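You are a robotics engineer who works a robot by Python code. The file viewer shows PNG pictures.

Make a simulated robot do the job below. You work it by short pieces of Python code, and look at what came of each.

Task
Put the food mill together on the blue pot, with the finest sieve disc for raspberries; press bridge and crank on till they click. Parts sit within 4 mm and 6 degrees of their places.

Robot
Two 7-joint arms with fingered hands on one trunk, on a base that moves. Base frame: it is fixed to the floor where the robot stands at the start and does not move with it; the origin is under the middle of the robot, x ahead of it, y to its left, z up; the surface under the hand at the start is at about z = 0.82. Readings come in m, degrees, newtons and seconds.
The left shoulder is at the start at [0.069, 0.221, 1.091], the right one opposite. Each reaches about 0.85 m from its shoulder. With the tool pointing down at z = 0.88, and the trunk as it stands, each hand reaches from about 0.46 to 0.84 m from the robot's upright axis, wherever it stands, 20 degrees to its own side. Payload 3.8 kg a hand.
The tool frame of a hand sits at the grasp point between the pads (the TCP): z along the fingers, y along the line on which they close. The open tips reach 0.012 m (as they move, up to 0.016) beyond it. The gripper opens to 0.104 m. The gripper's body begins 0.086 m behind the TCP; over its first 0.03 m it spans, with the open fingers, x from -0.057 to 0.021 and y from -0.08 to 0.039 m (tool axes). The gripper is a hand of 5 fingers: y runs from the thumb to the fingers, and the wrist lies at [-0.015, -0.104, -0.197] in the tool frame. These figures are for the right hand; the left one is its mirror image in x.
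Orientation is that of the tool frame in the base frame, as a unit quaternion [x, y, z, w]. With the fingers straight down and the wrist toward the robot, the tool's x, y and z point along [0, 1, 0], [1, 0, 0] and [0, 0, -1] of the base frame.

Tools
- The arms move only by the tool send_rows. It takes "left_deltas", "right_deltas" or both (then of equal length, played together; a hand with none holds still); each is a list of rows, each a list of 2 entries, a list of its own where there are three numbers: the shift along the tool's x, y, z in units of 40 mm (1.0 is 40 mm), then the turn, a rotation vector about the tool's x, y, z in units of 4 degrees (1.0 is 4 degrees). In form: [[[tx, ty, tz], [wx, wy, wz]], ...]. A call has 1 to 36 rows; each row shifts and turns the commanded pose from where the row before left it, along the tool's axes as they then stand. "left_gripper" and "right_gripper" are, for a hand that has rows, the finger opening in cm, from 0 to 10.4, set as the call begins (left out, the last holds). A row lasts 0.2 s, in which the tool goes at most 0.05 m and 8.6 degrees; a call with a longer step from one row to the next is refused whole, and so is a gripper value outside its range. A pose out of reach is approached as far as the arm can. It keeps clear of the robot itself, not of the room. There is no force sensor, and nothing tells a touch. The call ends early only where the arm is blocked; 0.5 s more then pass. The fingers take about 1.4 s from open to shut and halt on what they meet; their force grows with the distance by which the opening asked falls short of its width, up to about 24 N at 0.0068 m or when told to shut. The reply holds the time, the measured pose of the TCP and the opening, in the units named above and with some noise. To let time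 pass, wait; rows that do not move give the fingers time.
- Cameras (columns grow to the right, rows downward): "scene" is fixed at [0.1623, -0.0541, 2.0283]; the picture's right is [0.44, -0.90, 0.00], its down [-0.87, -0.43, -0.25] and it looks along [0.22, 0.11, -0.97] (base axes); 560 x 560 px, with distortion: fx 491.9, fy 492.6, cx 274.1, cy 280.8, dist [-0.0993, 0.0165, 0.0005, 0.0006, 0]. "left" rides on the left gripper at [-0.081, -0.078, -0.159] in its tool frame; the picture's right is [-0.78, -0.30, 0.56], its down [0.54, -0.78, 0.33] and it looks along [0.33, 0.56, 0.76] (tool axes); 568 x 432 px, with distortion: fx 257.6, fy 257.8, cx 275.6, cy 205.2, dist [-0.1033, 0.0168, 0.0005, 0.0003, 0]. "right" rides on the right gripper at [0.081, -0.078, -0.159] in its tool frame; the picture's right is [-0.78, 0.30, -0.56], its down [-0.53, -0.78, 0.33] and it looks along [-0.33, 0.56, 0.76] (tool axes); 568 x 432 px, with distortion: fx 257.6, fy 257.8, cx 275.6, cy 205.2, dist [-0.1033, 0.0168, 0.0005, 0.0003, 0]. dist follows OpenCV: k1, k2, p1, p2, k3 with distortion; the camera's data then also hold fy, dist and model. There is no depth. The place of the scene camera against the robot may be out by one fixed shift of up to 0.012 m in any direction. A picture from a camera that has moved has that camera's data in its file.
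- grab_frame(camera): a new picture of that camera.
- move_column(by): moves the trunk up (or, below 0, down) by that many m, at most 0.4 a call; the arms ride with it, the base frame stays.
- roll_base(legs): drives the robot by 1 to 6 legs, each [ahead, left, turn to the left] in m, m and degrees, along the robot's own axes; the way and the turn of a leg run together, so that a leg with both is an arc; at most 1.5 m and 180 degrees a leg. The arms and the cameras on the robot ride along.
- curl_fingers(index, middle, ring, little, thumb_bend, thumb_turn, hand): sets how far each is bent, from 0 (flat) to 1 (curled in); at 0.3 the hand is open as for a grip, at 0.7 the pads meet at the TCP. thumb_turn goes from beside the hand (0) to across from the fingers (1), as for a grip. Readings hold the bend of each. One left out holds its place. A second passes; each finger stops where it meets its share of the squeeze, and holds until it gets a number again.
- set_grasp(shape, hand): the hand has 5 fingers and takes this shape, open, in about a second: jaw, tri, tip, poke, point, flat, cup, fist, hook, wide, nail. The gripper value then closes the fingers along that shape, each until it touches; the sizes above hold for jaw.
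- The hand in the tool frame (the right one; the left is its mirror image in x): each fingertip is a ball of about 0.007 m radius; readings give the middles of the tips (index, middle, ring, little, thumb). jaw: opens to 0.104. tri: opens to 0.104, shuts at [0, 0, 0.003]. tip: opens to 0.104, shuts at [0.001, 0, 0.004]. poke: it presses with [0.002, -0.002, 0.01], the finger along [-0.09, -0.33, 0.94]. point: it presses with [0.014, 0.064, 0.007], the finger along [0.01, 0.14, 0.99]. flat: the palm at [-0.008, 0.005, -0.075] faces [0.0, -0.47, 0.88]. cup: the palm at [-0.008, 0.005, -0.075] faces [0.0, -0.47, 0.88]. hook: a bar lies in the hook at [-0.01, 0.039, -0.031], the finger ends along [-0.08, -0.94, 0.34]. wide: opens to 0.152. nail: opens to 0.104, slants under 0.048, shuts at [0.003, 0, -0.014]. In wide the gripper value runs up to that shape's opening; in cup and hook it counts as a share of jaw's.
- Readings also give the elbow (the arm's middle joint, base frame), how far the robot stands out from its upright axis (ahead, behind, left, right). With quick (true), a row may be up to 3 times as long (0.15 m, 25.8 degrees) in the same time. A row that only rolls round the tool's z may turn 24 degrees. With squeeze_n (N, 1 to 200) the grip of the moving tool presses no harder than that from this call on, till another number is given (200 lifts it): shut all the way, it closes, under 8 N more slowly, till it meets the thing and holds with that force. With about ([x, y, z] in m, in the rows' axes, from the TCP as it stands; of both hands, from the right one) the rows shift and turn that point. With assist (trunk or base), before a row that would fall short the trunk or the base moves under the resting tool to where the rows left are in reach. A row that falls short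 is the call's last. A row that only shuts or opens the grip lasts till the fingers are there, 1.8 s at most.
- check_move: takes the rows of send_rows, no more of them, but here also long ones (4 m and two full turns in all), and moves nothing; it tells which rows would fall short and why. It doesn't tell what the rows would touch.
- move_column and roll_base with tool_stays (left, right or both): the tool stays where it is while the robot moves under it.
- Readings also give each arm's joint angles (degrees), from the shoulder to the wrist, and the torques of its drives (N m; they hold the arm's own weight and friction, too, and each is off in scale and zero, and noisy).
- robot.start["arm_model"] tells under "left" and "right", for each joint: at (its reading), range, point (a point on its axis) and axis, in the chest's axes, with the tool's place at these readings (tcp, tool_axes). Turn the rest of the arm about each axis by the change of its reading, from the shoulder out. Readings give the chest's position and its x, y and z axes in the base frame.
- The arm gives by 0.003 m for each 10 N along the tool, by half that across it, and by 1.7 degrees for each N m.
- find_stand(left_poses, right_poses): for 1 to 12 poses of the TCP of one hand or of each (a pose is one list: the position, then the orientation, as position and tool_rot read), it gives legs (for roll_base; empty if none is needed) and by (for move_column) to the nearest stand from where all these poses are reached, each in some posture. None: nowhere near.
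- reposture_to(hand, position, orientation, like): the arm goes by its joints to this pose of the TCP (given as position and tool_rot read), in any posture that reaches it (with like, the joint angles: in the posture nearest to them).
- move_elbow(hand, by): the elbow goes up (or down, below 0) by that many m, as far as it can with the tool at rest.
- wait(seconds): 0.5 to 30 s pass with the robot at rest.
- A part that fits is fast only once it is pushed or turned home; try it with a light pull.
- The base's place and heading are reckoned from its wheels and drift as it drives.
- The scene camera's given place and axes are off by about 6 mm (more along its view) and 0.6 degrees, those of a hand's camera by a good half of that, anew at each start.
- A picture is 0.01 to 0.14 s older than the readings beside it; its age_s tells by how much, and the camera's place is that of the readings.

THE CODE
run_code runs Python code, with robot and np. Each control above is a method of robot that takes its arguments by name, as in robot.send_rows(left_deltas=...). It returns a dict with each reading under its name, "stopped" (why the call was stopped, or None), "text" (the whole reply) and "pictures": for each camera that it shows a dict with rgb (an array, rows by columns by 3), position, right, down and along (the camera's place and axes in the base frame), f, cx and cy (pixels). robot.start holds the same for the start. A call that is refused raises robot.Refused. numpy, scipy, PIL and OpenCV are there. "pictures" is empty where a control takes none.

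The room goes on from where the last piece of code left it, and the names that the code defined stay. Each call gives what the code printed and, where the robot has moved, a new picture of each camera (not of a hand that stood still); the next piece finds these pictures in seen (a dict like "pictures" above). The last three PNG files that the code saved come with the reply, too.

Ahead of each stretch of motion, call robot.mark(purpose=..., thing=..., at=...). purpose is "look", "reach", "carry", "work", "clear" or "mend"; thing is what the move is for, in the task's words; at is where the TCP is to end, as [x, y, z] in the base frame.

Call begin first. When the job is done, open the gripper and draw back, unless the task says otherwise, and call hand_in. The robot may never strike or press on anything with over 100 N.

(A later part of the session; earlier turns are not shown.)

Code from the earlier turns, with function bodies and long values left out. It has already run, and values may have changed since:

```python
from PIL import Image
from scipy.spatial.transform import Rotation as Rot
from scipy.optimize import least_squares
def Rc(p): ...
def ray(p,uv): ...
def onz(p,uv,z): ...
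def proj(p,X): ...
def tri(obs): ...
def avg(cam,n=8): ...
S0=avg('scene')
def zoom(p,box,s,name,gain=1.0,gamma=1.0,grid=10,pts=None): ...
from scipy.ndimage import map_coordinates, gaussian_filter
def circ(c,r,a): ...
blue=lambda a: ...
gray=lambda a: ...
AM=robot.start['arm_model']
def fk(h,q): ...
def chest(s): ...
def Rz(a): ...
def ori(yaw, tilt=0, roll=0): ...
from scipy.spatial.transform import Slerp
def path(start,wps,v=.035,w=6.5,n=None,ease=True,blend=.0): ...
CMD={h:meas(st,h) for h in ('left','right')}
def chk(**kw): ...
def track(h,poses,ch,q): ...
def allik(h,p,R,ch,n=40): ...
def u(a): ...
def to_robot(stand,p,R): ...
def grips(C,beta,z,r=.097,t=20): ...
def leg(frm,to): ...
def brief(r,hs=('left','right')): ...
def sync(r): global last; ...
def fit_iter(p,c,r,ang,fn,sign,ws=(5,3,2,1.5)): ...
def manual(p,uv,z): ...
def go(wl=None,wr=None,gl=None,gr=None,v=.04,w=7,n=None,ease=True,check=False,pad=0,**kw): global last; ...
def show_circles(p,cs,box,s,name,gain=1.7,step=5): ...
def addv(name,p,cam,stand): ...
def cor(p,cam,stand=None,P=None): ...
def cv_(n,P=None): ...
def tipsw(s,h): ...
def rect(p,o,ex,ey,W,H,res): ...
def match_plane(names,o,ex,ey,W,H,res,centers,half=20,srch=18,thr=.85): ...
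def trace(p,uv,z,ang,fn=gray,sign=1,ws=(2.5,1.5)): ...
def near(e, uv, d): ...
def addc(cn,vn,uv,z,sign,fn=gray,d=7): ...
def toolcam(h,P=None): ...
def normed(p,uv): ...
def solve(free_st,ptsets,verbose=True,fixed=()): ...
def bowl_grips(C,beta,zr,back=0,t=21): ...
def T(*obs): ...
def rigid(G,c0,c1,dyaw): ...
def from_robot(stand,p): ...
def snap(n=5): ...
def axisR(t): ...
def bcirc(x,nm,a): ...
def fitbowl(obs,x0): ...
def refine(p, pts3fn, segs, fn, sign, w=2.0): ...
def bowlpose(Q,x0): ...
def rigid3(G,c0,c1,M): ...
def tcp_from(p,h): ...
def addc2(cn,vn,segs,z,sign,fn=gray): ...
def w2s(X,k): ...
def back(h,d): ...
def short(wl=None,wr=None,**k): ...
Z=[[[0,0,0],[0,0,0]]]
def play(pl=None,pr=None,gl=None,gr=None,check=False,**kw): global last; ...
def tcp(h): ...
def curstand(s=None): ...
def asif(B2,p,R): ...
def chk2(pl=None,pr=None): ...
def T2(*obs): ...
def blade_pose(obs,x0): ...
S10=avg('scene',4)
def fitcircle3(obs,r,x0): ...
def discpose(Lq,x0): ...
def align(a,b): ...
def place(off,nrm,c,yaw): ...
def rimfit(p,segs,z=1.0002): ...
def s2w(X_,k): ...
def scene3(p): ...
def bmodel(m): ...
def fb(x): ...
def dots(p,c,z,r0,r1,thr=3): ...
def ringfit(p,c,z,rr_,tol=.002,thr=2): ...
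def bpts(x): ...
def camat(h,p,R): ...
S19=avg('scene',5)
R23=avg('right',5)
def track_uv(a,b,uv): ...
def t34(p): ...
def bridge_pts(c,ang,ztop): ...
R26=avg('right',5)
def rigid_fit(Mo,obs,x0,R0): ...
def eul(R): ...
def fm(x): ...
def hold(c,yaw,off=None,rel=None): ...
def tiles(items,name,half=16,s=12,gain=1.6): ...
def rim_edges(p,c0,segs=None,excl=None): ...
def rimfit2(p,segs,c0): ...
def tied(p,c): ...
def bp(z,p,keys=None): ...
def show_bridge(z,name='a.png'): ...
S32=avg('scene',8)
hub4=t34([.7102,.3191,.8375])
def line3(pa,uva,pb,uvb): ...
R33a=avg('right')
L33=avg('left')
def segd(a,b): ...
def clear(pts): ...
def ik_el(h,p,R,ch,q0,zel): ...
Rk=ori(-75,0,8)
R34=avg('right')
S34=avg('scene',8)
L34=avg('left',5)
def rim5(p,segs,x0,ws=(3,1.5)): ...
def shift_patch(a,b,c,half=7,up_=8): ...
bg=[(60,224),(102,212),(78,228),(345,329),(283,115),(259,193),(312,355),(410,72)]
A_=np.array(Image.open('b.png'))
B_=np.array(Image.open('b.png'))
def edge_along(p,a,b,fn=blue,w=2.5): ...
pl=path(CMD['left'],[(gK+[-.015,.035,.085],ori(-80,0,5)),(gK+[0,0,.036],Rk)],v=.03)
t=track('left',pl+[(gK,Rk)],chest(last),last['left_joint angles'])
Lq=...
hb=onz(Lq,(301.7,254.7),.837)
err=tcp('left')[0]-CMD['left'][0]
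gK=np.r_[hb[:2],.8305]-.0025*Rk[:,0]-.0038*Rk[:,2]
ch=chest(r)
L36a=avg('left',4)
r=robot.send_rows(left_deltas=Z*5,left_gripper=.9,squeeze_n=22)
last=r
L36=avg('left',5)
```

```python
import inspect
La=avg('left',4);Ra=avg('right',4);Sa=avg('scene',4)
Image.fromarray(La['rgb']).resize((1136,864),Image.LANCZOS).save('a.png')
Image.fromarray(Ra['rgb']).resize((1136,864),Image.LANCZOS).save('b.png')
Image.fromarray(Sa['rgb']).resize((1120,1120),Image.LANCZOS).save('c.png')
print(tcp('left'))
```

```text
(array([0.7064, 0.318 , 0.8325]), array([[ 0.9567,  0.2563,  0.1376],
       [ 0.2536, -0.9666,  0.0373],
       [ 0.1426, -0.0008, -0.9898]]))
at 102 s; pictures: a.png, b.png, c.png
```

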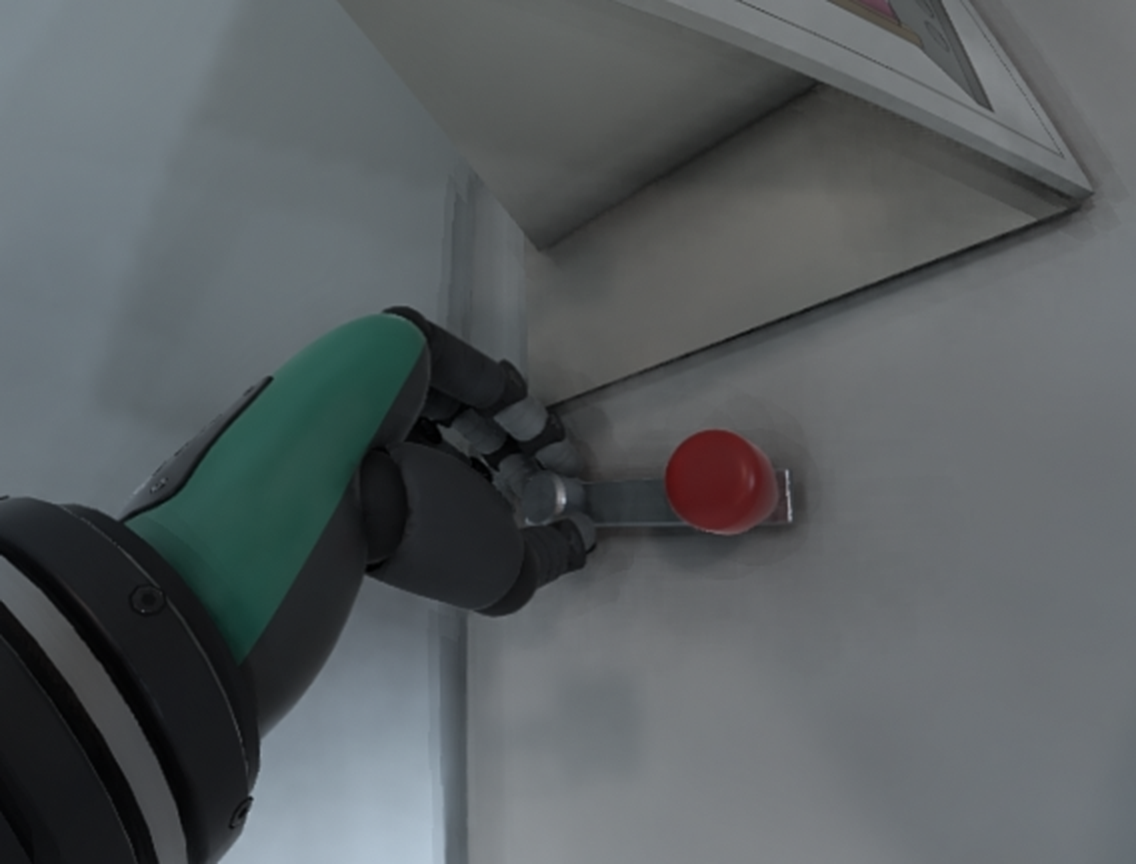

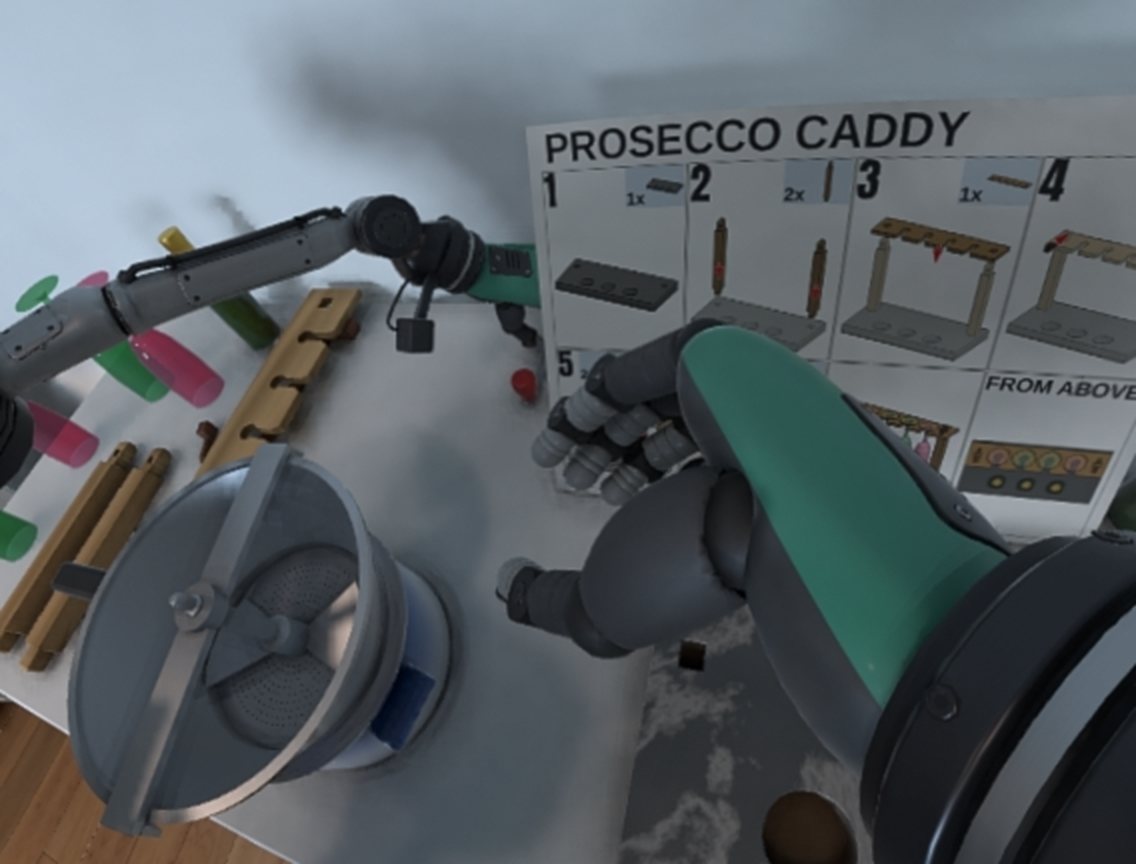

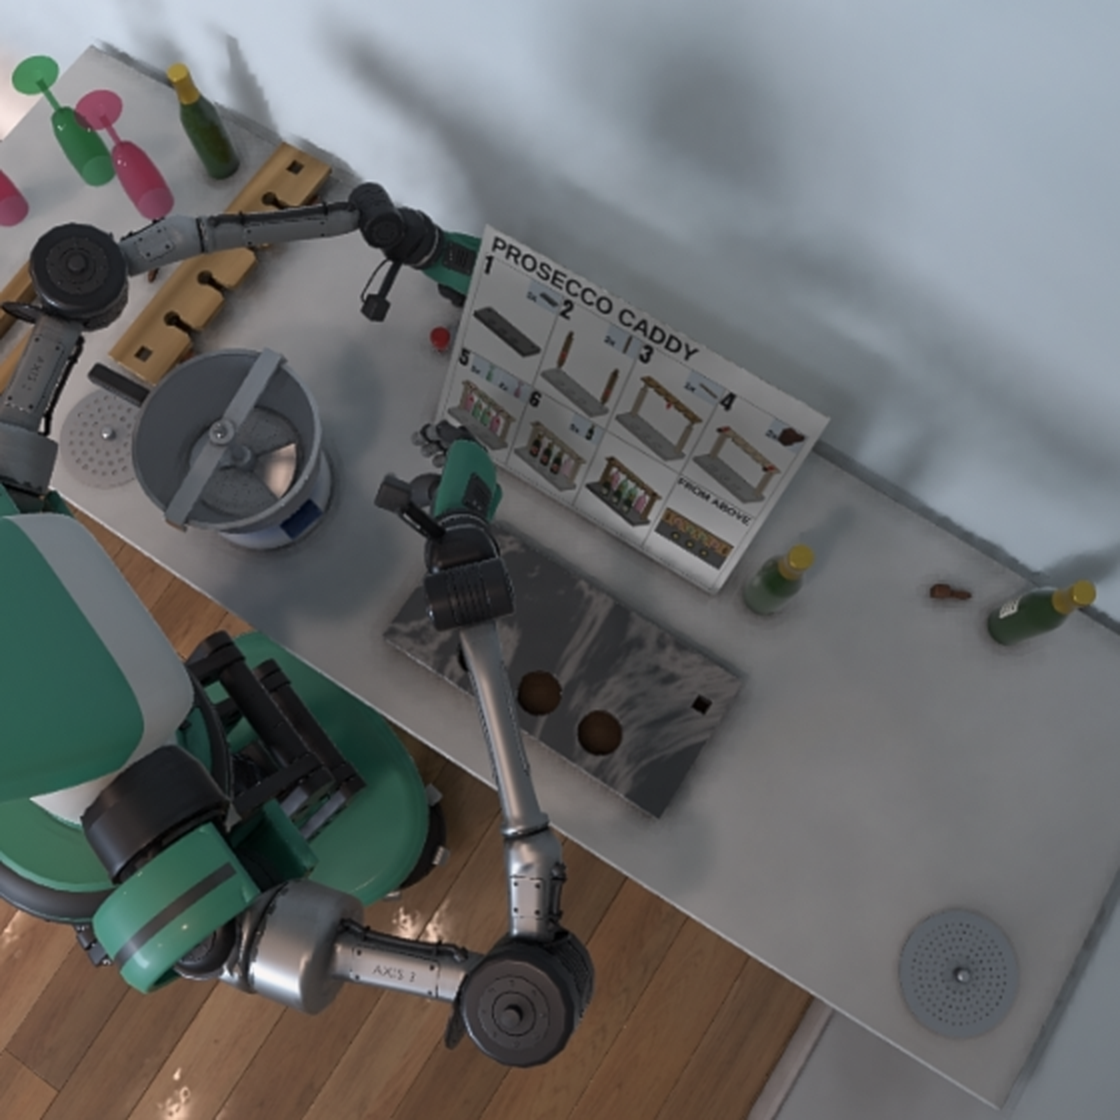

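```python
Rk=CMD['left'][1].copy()
robot.mark(purpose='carry',thing='crank',at=[0.70,0.345,0.875])
pl=path(CMD['left'],[((0.7065,0.319,0.848),Rk),((0.70,0.345,0.875),Rk)],v=.014)
r=play(pl=pl)
print(r['left_fingertips'],r['left_joint torques'])
L37=avg('left',6);R37=avg('right',6)
zoom(L37,(220,170,440,320),5,'a.png',gain=1.6)
zoom(L36,(220,170,440,320),5,'b.png',gain=1.6)
ch=chest(last);print(clear(fk('left',last['left_joint angles'])[2]@ch[1].T+ch[0]))
```

```text
t 103.0 stopped None base [-0.0221, 0.3908, -24.3] chest [0.0093, 0.3801, 1.0976]
left [0.702  0.3467 0.8748] err mm [ 2.   1.7 -0.2] deg [ 0.1 -0.1 -0.2] open 0.0152 q [118.2, 45.0, -120.0, 70.2, 125.7, -42.4, -43.5] elbow [0.4088, 0.6463, 1.1373]
[[-0.0058, 0.013, 0.0021], [0.0111, 0.0154, 0.0046], [0.0278, 0.0099, 0.0017], [0.0416, 0.0108, -0.0118], [-0.0002, -0.0136, 0.0031]] [14.46, -2.91, 7.54, -2.69, 0.36, 0.63, -0.14]
0.08370075149168554
at 103 s; pictures: scene, left, a.png, b.png
```

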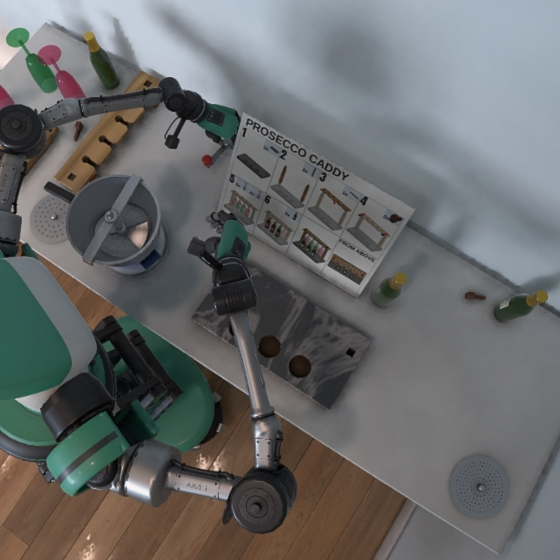

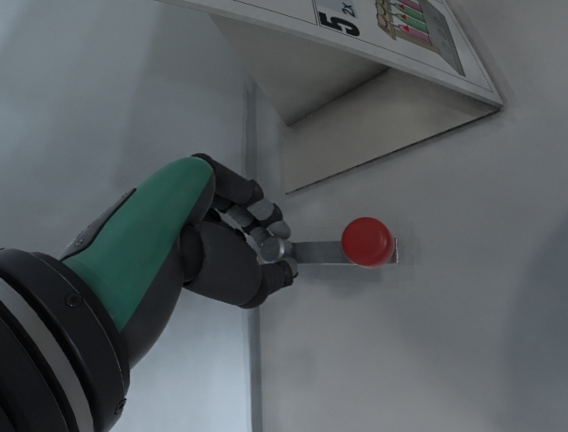

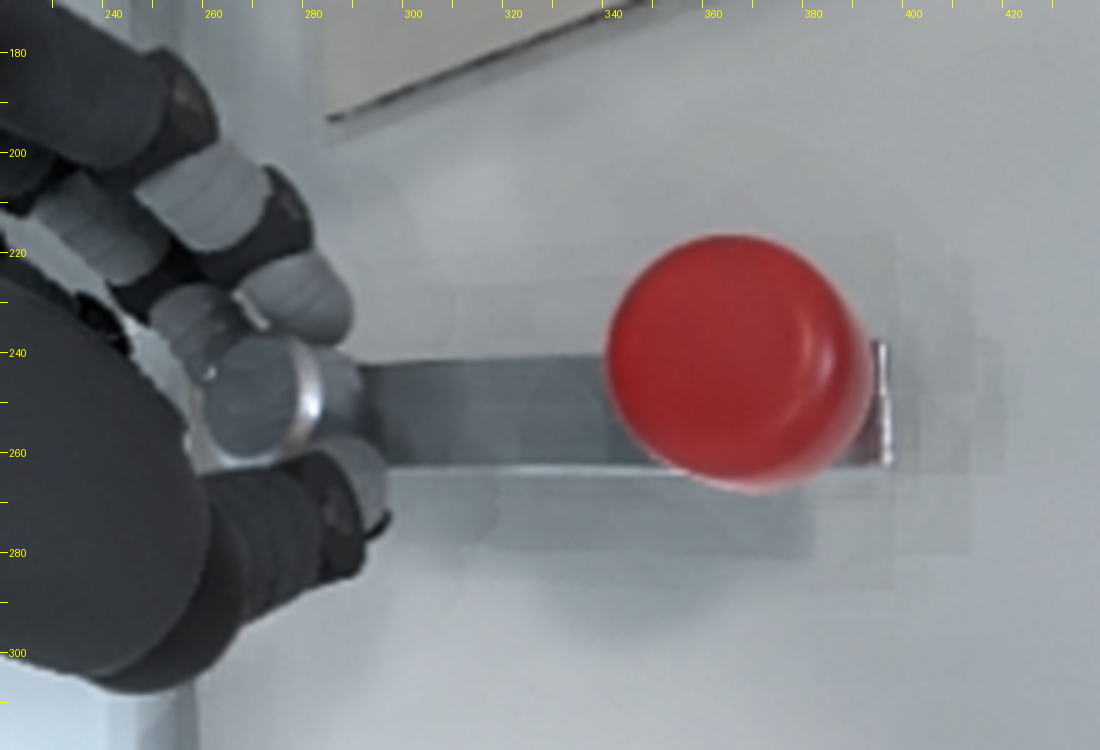

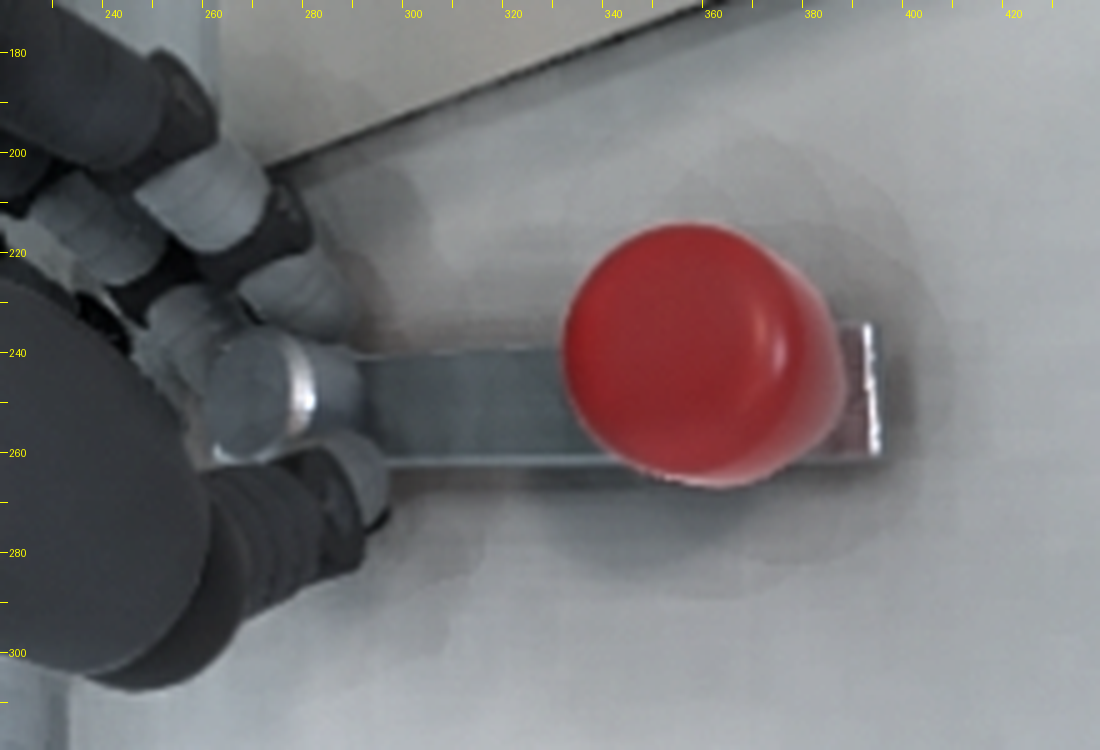

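```python
L37b=avg('left',8)
zoom(L37b,(240,200,410,290),7,'a.png',gain=1.6,grid=5)
zoom(L36,(240,200,410,290),7,'b.png',gain=1.6,grid=5)
print(proj(cor(R37,'right'),[0.70,0.345,0.87]))
zoom(R37,(200,110,320,220),8,'c.png',gain=1.8,grid=5)
print(np.abs(L37b['rgb'].astype(int)-L37['rgb'])[210:275,330:400].mean())
```

```text
[258.504  161.8631]
0.39362637362637365
at 103 s; pictures: a.png, b.png, c.png
```

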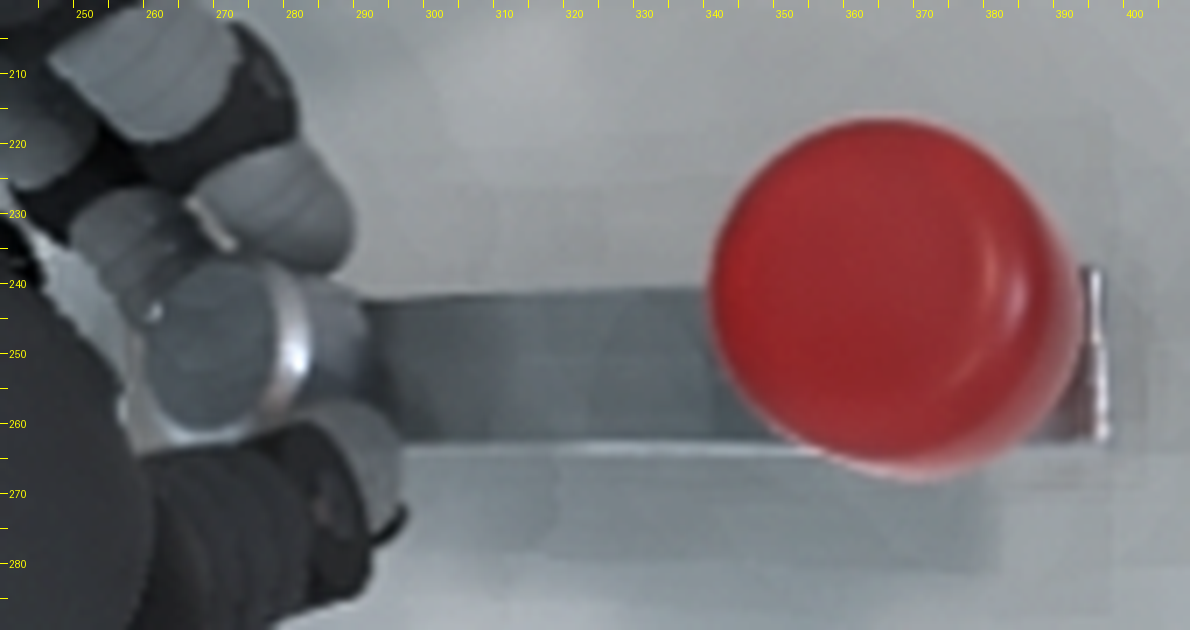

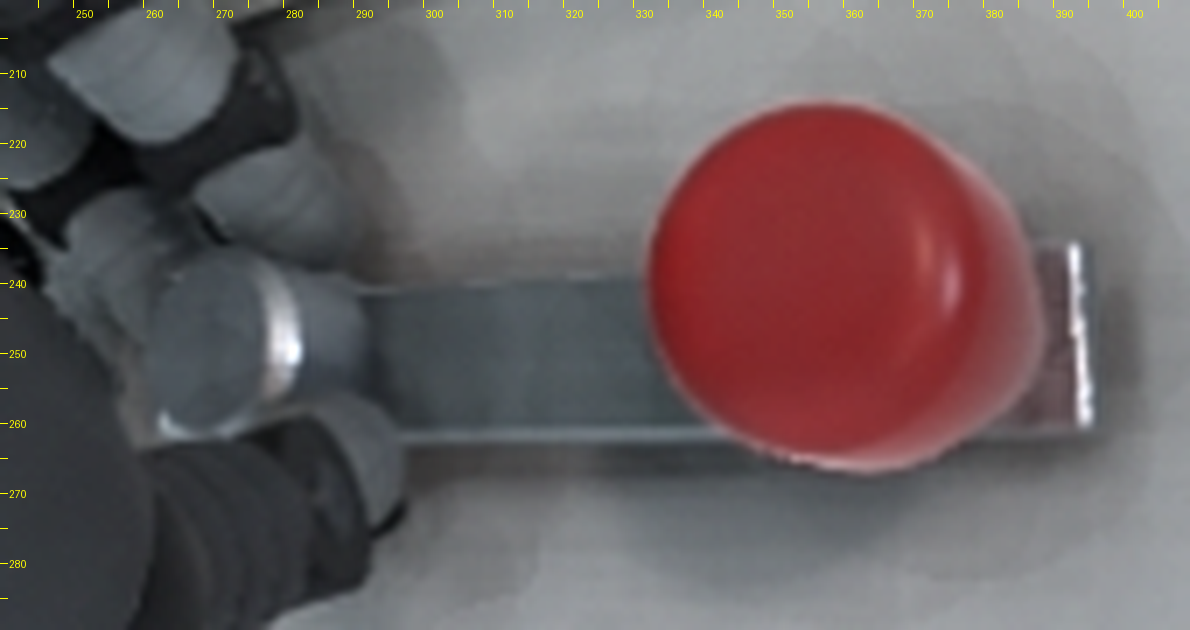

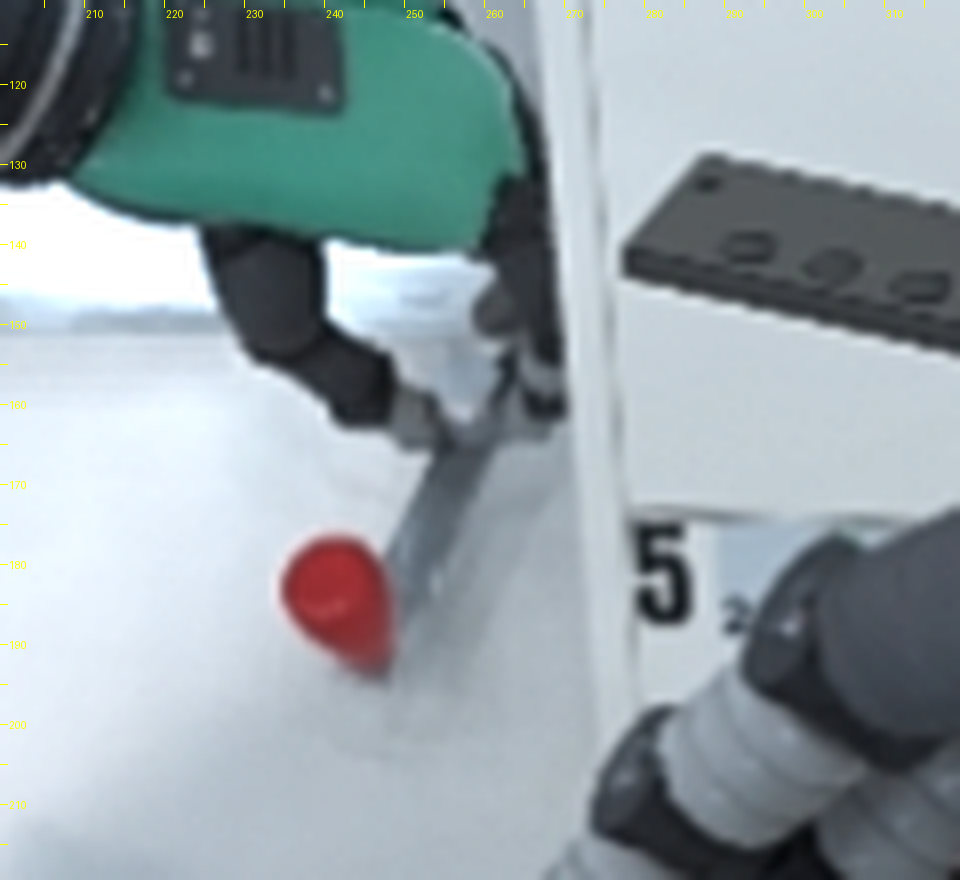

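```python
def red_edge(p,c,r0,angs,span=5):
    a=p['rgb'].astype(float);s=(a[...,0]-a[...,1])/(a[...,0]+a[...,1]+1)
    from scipy.ndimage import map_coordinates
    out=[]
    for t in np.radians(angs):
        rr=np.arange(r0-span,r0+span,.1);x=c[0]+rr*np.cos(t);y=c[1]+rr*np.sin(t)
        v=map_coordinates(a[...,0]-a[...,1],[y,x],order=1);lo=v[-10:].mean();hi=v[:10].mean()
        i=np.argmax(v<(lo+hi)/2);out.append((x[i],y[i]))
    return np.array(out)
def c2(e):
    A=np.c_[2*e,np.ones(len(e))];s=np.linalg.lstsq(A,(e**2).sum(1),rcond=None)[0];return s[:2],np.sqrt(s[2]+s[0]**2+s[1]**2)
angs=np.arange(130,291,8)
e36=red_edge(L36,(356.5,239.5),25,angs);e37=red_edge(L37b,(365,241),24.5,angs)
print(c2(e36),c2(e37))
q36=cor(L36,'left');q37=cor(L37b,'left')
hubT=onz(q36,(271.3,248.3),.8375);c1=onz(q36,(395.3,234.3),.823);c2_=onz(q36,(396.3,261.2),.823)
k36=c2(e36)[0];kn=onz(q36,k36,.855)
print(hubT,c1,c2_,kn,np.linalg.norm(c1-c2_))
O=np.r_[hubT[:2],.821];ex=(c1+c2_)/2-O;ex[2]=0;ex/=np.linalg.norm(ex);Rcr0=np.c_[ex,np.cross([0,0,1],ex),[0,0,1]]
MC={k:Rcr0.T@(v-O) for k,v in dict(hub=hubT,c1=c1,c2=c2_,kn=kn).items()};print(MC)
t36=tcp_from(L36,'left');t37=tcp_from(L37b,'left')
obs=[(q37,'hub',np.array((271.6,249.5))),(q37,'c1',np.array((397.3,237.7))),(q37,'c2',np.array((398,263.2))),(q37,'kn',c2(e37)[0])]
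O7,R7,res=rigid_fit(MC,obs,np.r_[O+t37[0]-t36[0],0,0,0],Rcr0)
print(O7,O+t37[0]-t36[0],res,np.degrees(Rot.from_matrix(Rcr0.T@R7).as_rotvec()))
qr=cor(R37,'right');print(proj(qr,O7+R7@MC['kn']),proj(cor(Ra,'right'),kn))
zoom(Ra,(230,160,300,220),10,'a.png',gain=1.8,grid=5)
```

```text
(array([357.7056, 239.9907]), np.float64(25.51006733749812)) (array([365.8784, 241.4296]), np.float64(24.705029526577036))
[0.7084 0.3151 0.8375] [0.6251 0.3284 0.823 ] [0.629  0.3433 0.823 ] [0.6356 0.3335 0.855 ] 0.015417550008842838
{'hub': array([0.    , 0.    , 0.0165]), 'c1': array([0.084 , 0.0077, 0.002 ]), 'c2': array([ 0.0839, -0.0077,  0.002 ]), 'kn': array([0.075 , 0.0002, 0.034 ])}
[0.7035 0.3453 0.8629] [0.7022 0.3443 0.8629] [ 0.  -0.  -0.2 -0.2  0.1  0.2  0.  -0. ] [-1.6341  4.8969  0.4458]
[240.0082 183.2116] [260.3121 190.5403]
at 103 s; pictures: a.png
```

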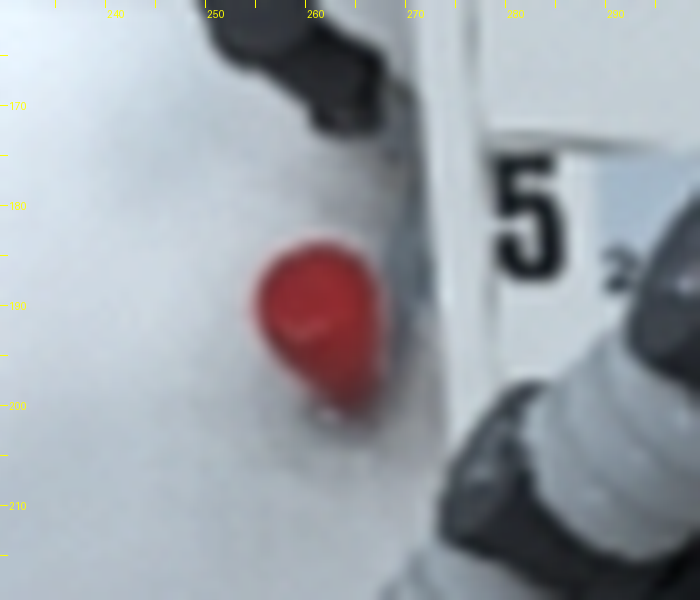

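```python
cro=t37[1].T@(O7-t37[0]);crR=t37[1].T@R7
print('hub bottom in tool',cro,'hub axis at tip level',cro+crR@[0,0,.010],crR)
print('R cam',R37['position'])
SH=np.array([.3635,.4415,1.025])
ch=chest(last);q0=last['left_joint angles']
for bear in (135,150,165):
    pe,Re=hold(SH+[.012,.022,.03],bear,cro,crR)
    Rm=Slerp([0,1],Rot.from_matrix([Rk,Re]))
    wps=[((0.675,0.40,0.945),Rm(.2).as_matrix()),((0.575,0.445,1.055),Rm(.55).as_matrix()),((0.46,0.462,1.075),Rm(.9).as_matrix()),(pe,Re)]
    pl=path(CMD['left'],wps,v=.033)
    tr=track('left',pl,ch,q0)
    print(bear,pe,len(pl),[round(clear(t[2]),3) for t in tr],np.round(tr[-1][1]),tr[-1][2][3])
    play(pl=pl,check=True)
    pe2,Re=hold(SH+[0,0,-.022],bear,cro,crR)
    play(pl=pl+path((pe,Re),[(pe2,Re)],v=.02),check=True)
```

```text
hub bottom in tool [0.001  0.0027 0.0117] hub axis at tip level [0.0016 0.0025 0.0018] [[-0.8763 -0.4785  0.056 ]
 [-0.48    0.8771 -0.017 ]
 [-0.0409 -0.0418 -0.9983]]
R cam [0.3377 0.1655 1.2526]
135 [0.3746 0.4663 1.0667] 15 [np.float64(0.089), np.float64(0.097), np.float64(0.103), np.float64(0.108), np.float64(0.113), np.float64(0.116), np.float64(0.118), np.float64(0.12), np.float64(0.121), np.float64(0.121), np.float64(0.122), np.float64(0.122), np.float64(0.122), np.float64(0.122), np.float64(0.122)] [ 154.   89. -107.  129.  133.  -85.  -35.] [0.2782 0.8214 1.1091]
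15 every row is in reach
left fingertips at the last pose, as now bent (base frame): [[0.366, 0.457, 1.062], [0.382, 0.451, 1.062], [0.399, 0.451, 1.066], [0.412, 0.446, 1.08], [0.379, 0.482, 1.063]]
19 every row is in reach
left fingertips at the last pose, as now bent (base frame): [[0.354, 0.435, 1.01], [0.37, 0.429, 1.01], [0.387, 0.429, 1.014], [0.4, 0.424, 1.028], [0.367, 0.46, 1.011]]
150 [0.3739 0.466  1.0667] 15 [np.float64(0.09), np.float64(0.098), np.float64(0.105), np.float64(0.11), np.float64(0.114), np.float64(0.117), np.float64(0.119), np.float64(0.121), np.float64(0.121), np.float64(0.122), np.float64(0.122), np.float64(0.122), np.float64(0.122), np.float64(0.122), np.float64(0.122)] [ 159.   93. -108.  133.  126.  -84.  -18.] [0.2694 0.8268 1.0971]
15 every row is in reach
left fingertips at the last pose, as now bent (base frame): [[0.368, 0.455, 1.062], [0.385, 0.452, 1.062], [0.402, 0.457, 1.066], [0.415, 0.455, 1.08], [0.375, 0.482, 1.063]]
19 every row is in reach
left fingertips at the last pose, as now bent (base frame): [[0.356, 0.433, 1.01], [0.373, 0.43, 1.01], [0.39, 0.435, 1.015], [0.403, 0.433, 1.028], [0.363, 0.46, 1.011]]
165 [0.3733 0.4655 1.0667] 15 [np.float64(0.09), np.float64(0.099), np.float64(0.106), np.float64(0.111), np.float64(0.115), np.float64(0.118), np.float64(0.12), np.float64(0.121), np.float64(0.122), np.float64(0.122), np.float64(0.122), np.float64(0.122), np.float64(0.122), np.float64(0.122), np.float64(0.122)] [ 163.   94. -109.  138.  118.  -84.   -1.] [0.2656 0.8288 1.0904]
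15 every row is in reach
left fingertips at the last pose, as now bent (base frame): [[0.372, 0.453, 1.062], [0.389, 0.455, 1.062], [0.404, 0.464, 1.066], [0.417, 0.466, 1.08], [0.371, 0.481, 1.063]]
19 left hand would fall short: row 19 (row 19: joint 4 at its end (1 is at the shoulder); short by 0.011 m and 0.0 degrees; the last pose is in reach with the trunk moved by -0.05 m; with assist the robot looks for a place from which the rows are in reach)
left fingertips at the last pose, as now bent (base frame): [[0.36, 0.431, 1.01], [0.377, 0.433, 1.01], [0.392, 0.442, 1.014], [0.405, 0.444, 1.028], [0.359, 0.459, 1.011]]
at 103 s; pictures: scene
```

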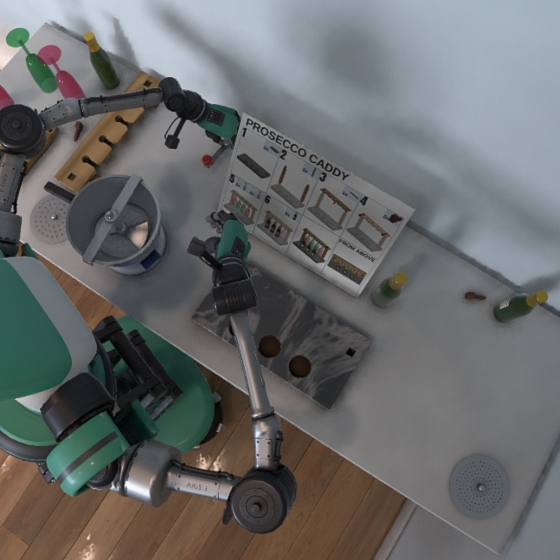

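```python
print(AM['left']['range'])
bear=142
pe,Re=hold(SH+[.010,.018,.022],bear,cro,crR)
Rm=Slerp([0,1],Rot.from_matrix([Rk,Re]))
wps=[((0.675,0.40,0.945),Rm(.2).as_matrix()),((0.575,0.44,1.055),Rm(.55).as_matrix()),((0.46,0.458,1.072),Rm(.9).as_matrix()),(pe,Re)]
pl=path(CMD['left'],wps,v=.028)
robot.mark(purpose='carry',thing='crank',at=[float(x) for x in pe])
r=play(pl=pl)
print(r['left_fingertips'],r['left_joint torques'])
L38=avg('left',8);R38=avg('right',8)
zoom(L38,(220,160,440,320),5,'a.png',gain=1.6)
zoom(R38,(10,210,170,350),7,'b.png',gain=1.6)
ch=chest(last);print(clear(fk('left',last['left_joint angles'])[2]@ch[1].T+ch[0]))
```

```text
[[-66.0, 170.0], [-23.0, 147.0], [-147.0, 147.0], [2.0, 144.0], [-164.0, 164.0], [-115.0, 115.0], [-172.0, 172.0]]
t 107.0 stopped None base [-0.0221, 0.3908, -24.3] chest [0.0086, 0.3804, 1.0981]
left [0.3724 0.4626 1.0569] err mm [ 0.1  0.4 -1.8] deg [-0.1 -0.5  0.3] open 0.0135 q [149.9, 91.6, -102.6, 132.3, 128.3, -82.6, -27.2] elbow [0.2715, 0.8289, 1.1037]
[[-0.0058, 0.0117, 0.0043], [0.0114, 0.0139, 0.0037], [0.0286, 0.0093, 0.0008], [0.0416, 0.0108, -0.0118], [0.0004, -0.0145, 0.0024]] [4.08, -6.64, 5.75, -2.78, 0.32, 0.66, -0.05]
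0.12301371602935088
at 107 s; pictures: scene, left, a.png, b.png
```

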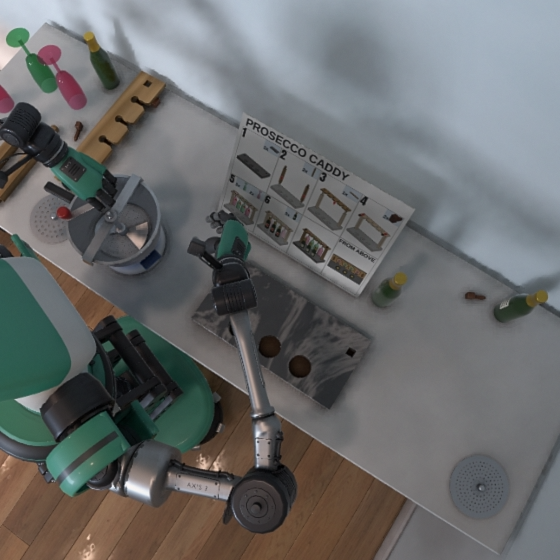

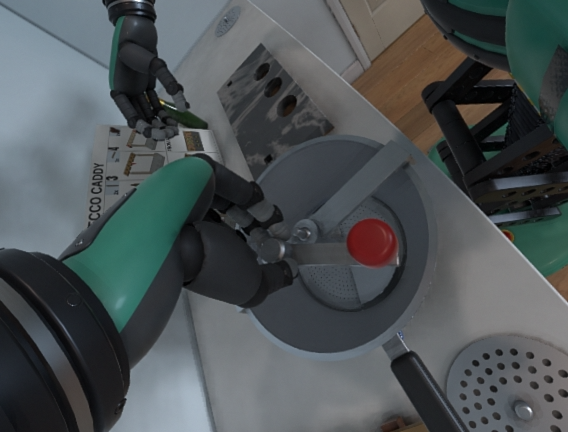

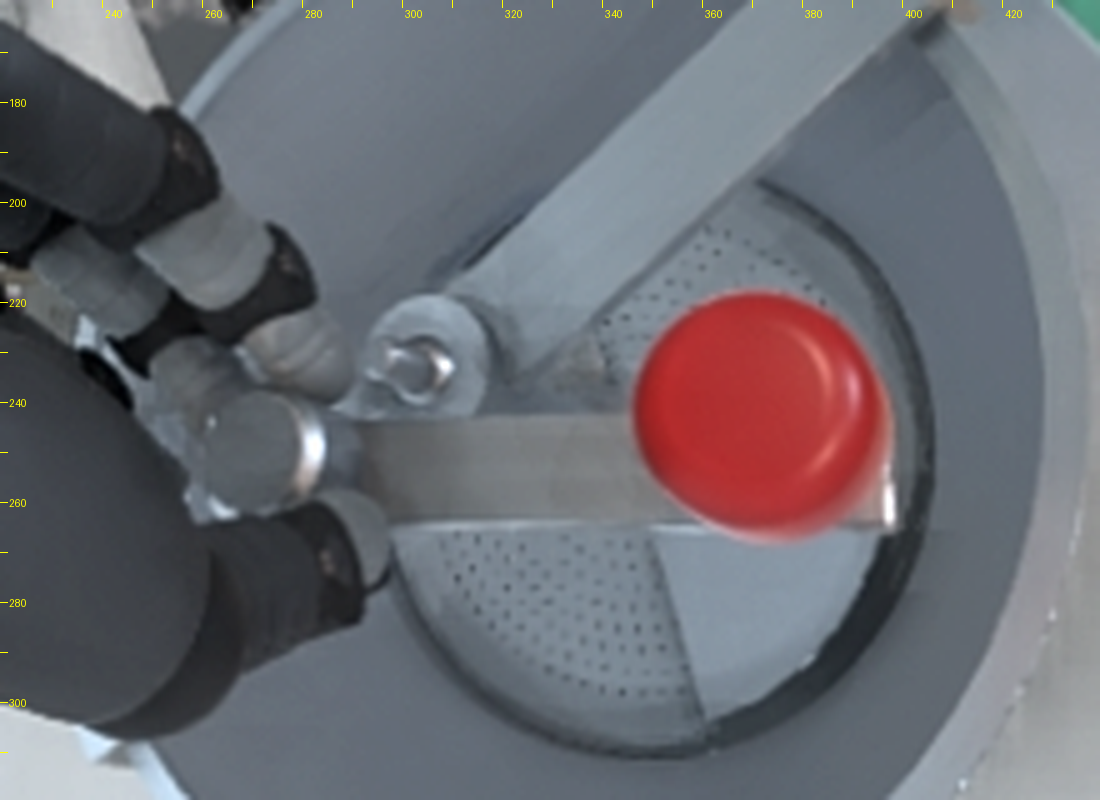

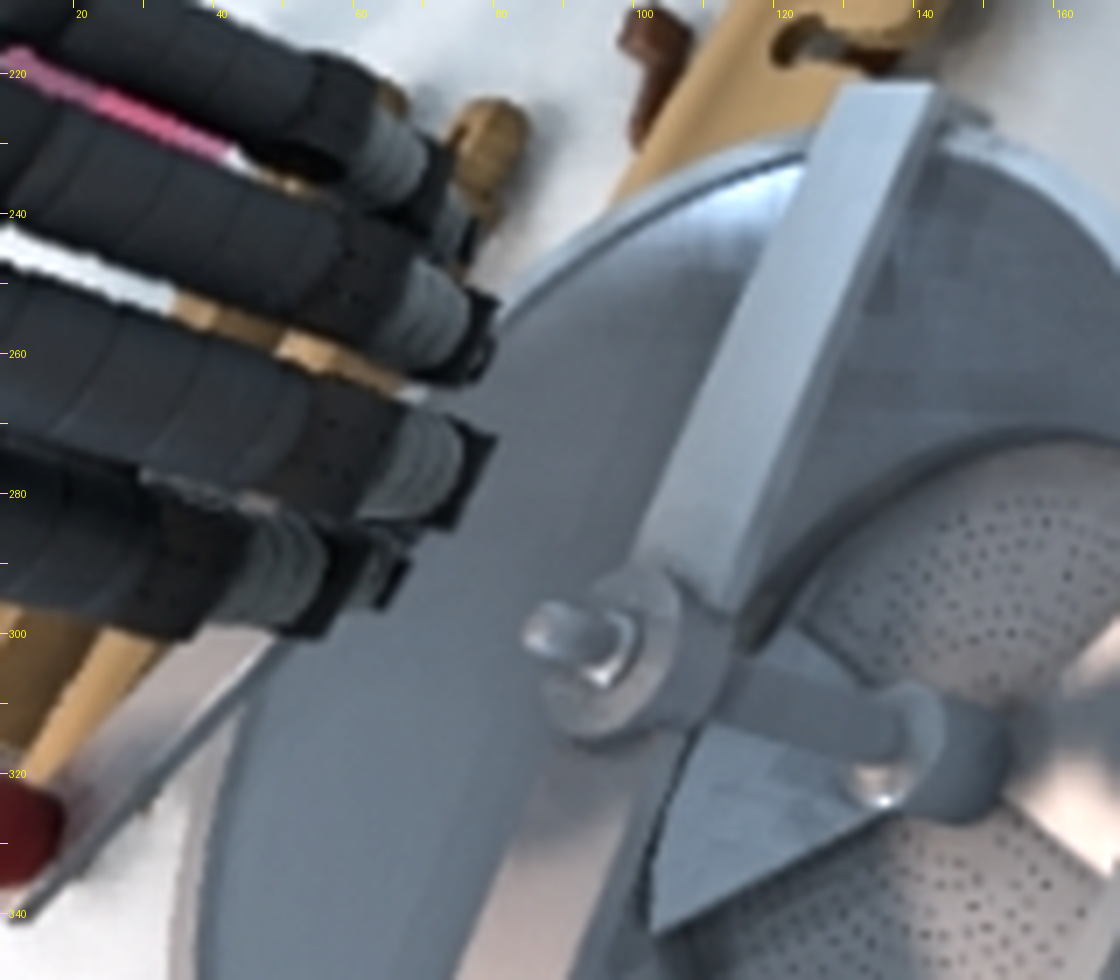

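```python
L38b=avg('left',10);R38b=avg('right',10)
print(np.abs(L38b['rgb'].astype(int)-L38['rgb'])[210:275,330:400].mean())
zoom(L38b,(250,205,410,280),7,'a.png',gain=1.6,grid=5)
zoom(L38b,(280,210,330,255),20,'b.png',gain=1.6,grid=2)
zoom(R38b,(70,280,120,325),20,'c.png',gain=1.6,grid=2)
e38=red_edge(L38b,(371,241.5),24.3,angs);print(c2(e38))
```

```text
0.90007326007326
(array([370.4283, 241.4955]), np.float64(23.661276222653786))
at 107 s; pictures: a.png, b.png, c.png
```

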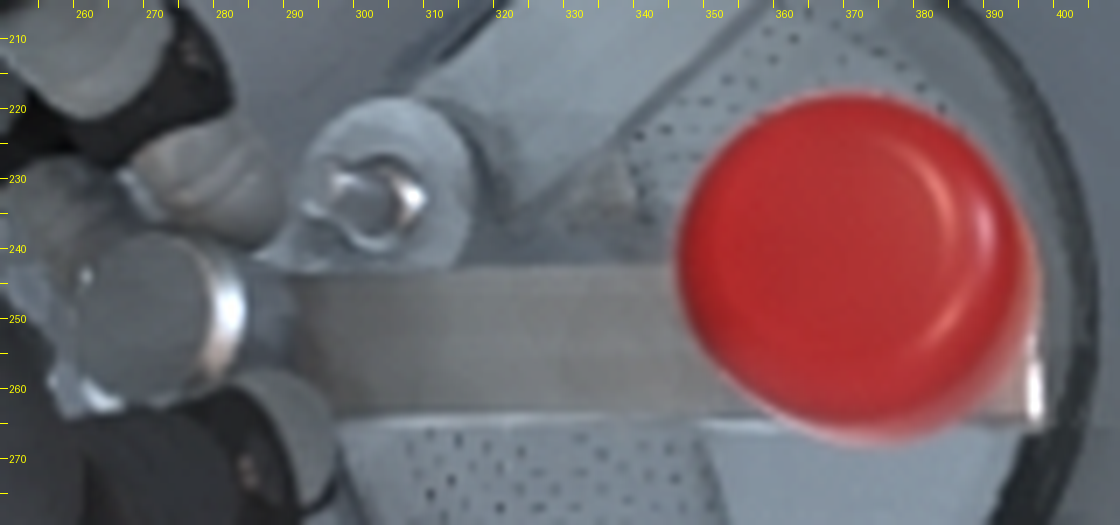

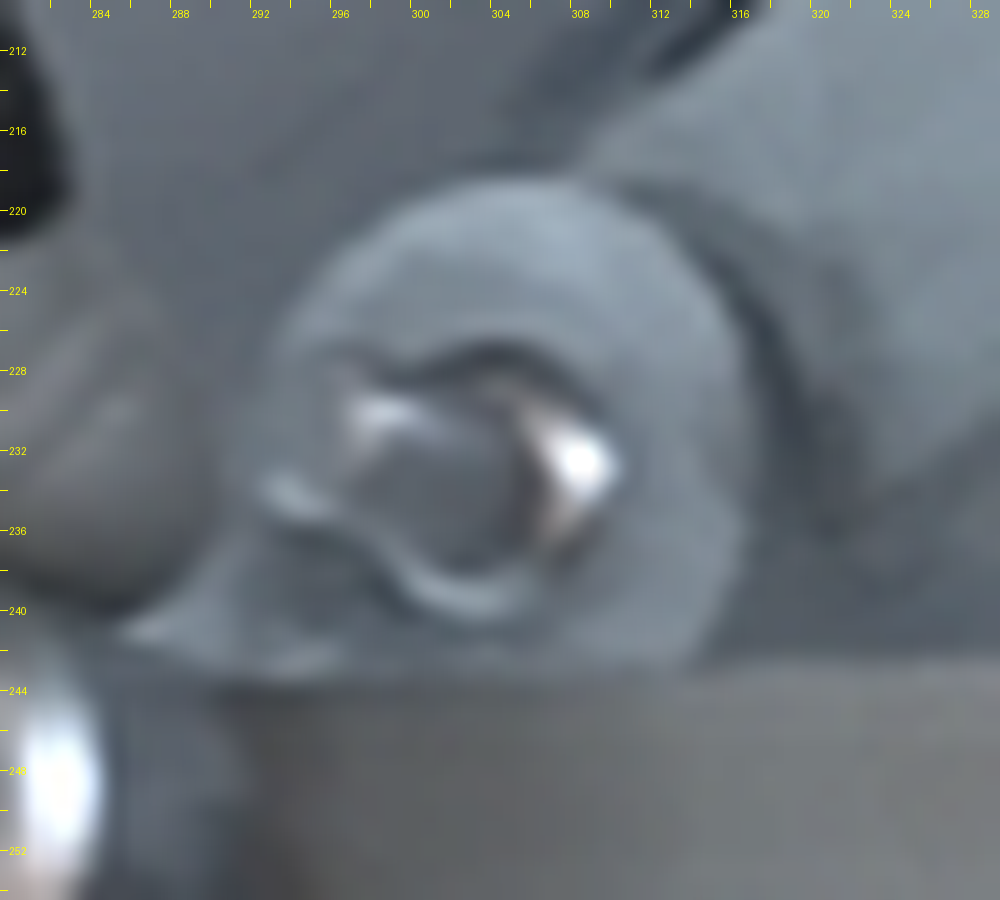

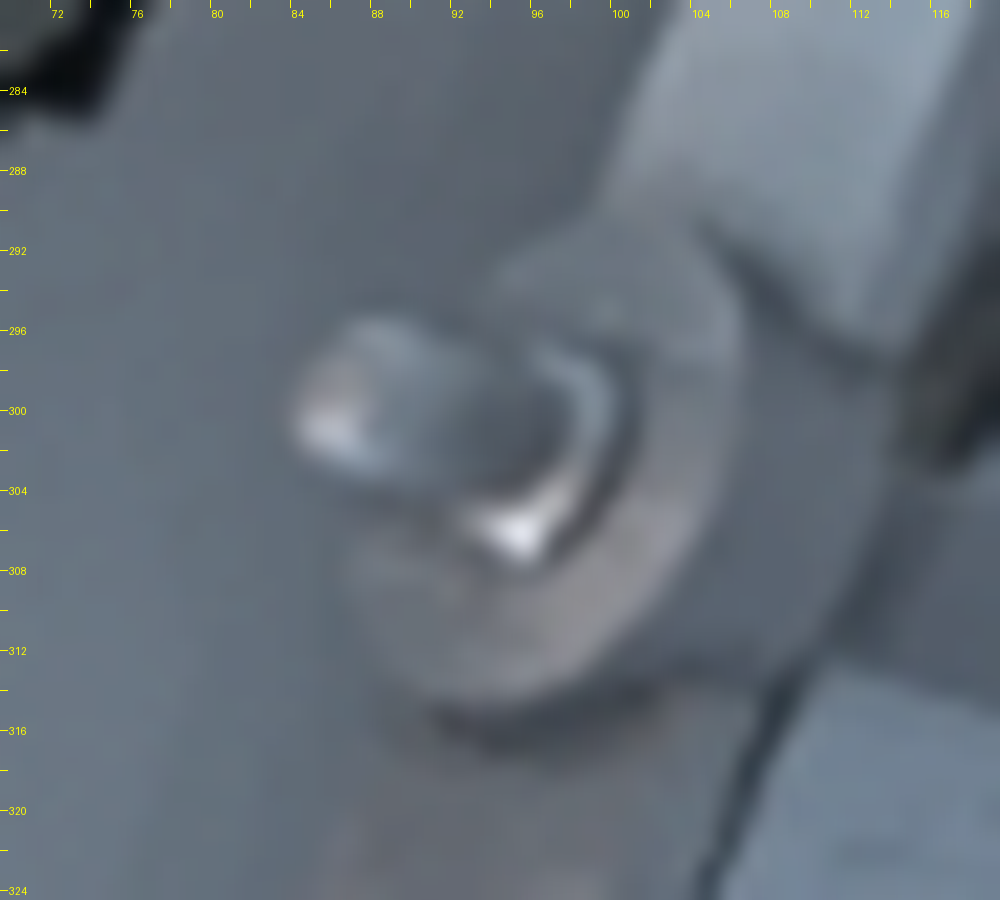

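```python
q38=cor(L38b,'left');r38=cor(R38b,'right');t38=tcp_from(L38b,'left')
print('boss',tri([(q38,(304.3,232.5)),(r38,(96.6,302.3))]),'tip',tri([(q38,(295.5,231.3)),(r38,(87,299.3))]))
print(onz(q38,(304.3,232.5),1.013),onz(r38,(96.6,302.3),1.013),onz(q38,(295.5,231.3),1.025),onz(r38,(87,299.3),1.025))
# knob sphere radius from L36
dk=np.linalg.norm(kn-q36['position'])
def angr(p,e,c):
    d=ray(p,e);dc=ray(p,c)[0];d=d/np.linalg.norm(d,axis=1)[:,None];dc/=np.linalg.norm(dc);return np.arccos(d@dc).mean()
rk=np.sin(angr(q36,e36,k36))*dk;print('rk',rk,dk)
def crfit(p,t,hub,knob,e,cs,wprior=1):
    O0=t[0]+t[1]@cro;R0=t[1]@crR
    def f(x):
        R=Rot.from_rotvec(x[3:]).as_matrix()@R0;O=x[:3]
        out=[proj(p,O+R@MC['hub'])-hub,proj(p,O+R@MC['kn'])-knob]+[proj(p,O+R@MC[k])-np.array(v) for k,v in cs.items()]
        out.append([(rk/np.linalg.norm(O+R@MC['kn']-p['position'])-np.sin(angr(p,e,knob)))*258*2])
        out.append((O+R@[0,0,.009]-(O0+R0@[0,0,.009]))*1000*.3*wprior)
        return np.concatenate(out)
    s=least_squares(f,np.r_[O0,0,0,0],x_scale=[.001]*3+[.01]*3);R=Rot.from_rotvec(s.x[3:]).as_matrix()@R0
    return s.x[:3],R,s.fun.round(1)
for w in (0.1,1,3):
    O8,R8,res=crfit(q38,t38,np.array((271.8,250.2)),c2(e38)[0],e38,{'c2':(398.6,265.3)},w)
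    print(O8,t38[1].T@(O8-t38[0]),'axis',R8[:,2],np.degrees(Rot.from_matrix(Rz(bear).T@R8).as_rotvec()),res)
O8,R8,res=crfit(q38,t38,np.array((271.8,250.2)),c2(e38)[0],e38,{'c2':(398.6,265.3)},1)
pts=[O8+R8@v for v in [(x,s*.0077,z) for x in np.arange(.01,.085,.008) for s in(1,-1) for z in (0.002,)]]+[O8+R8@MC['kn']]
zoom(R38b,(0,260,100,360),10,'a.png',gain=1.8,grid=5,pts=proj(r38,pts))
zoom(L38b,(250,205,410,280),7,'b.png',gain=1.6,grid=5,pts=proj(q38,pts))
```

```text
boss (array([0.3646, 0.4397, 1.0104]), [array([-0.8,  0.7]), array([-0.1,  0.9])]) tip (array([0.3652, 0.4405, 1.024 ]), [array([-0.1,  0.1]), array([-0. ,  0.1])])
[0.3626 0.4411 1.013 ] [0.3653 0.4372 1.013 ] [0.3647 0.4411 1.025 ] [0.3652 0.4394 1.025 ]
rk 0.012668980054353325 0.13488380149981838
[0.3763 0.4608 1.0441] [0.0027 0.0022 0.0127] axis [-0.0877 -0.0011  0.9961] [-3.1214  3.9463  0.7948] [ 0.3  0.1  0.2 -0.  -0.5 -0.   0.7  0.   0.  -0. ]
[0.3762 0.4608 1.0443] [0.0026 0.0022 0.0125] axis [-0.0869 -0.0004  0.9962] [-3.0631  3.9343  0.7592] [ 0.2  0.   0.2 -0.  -0.4 -0.   0.8  0.3  0.1 -0.2]
[0.3759 0.4608 1.0447] [0.0023 0.0023 0.0121] axis [-0.083   0.0021  0.9965] [-2.8173  3.8412  0.5686] [ 0.1 -0.3  0.3  0.  -0.2 -0.1  1.   0.6  0.2 -0.2]
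at 107 s; pictures: a.png, b.png
```

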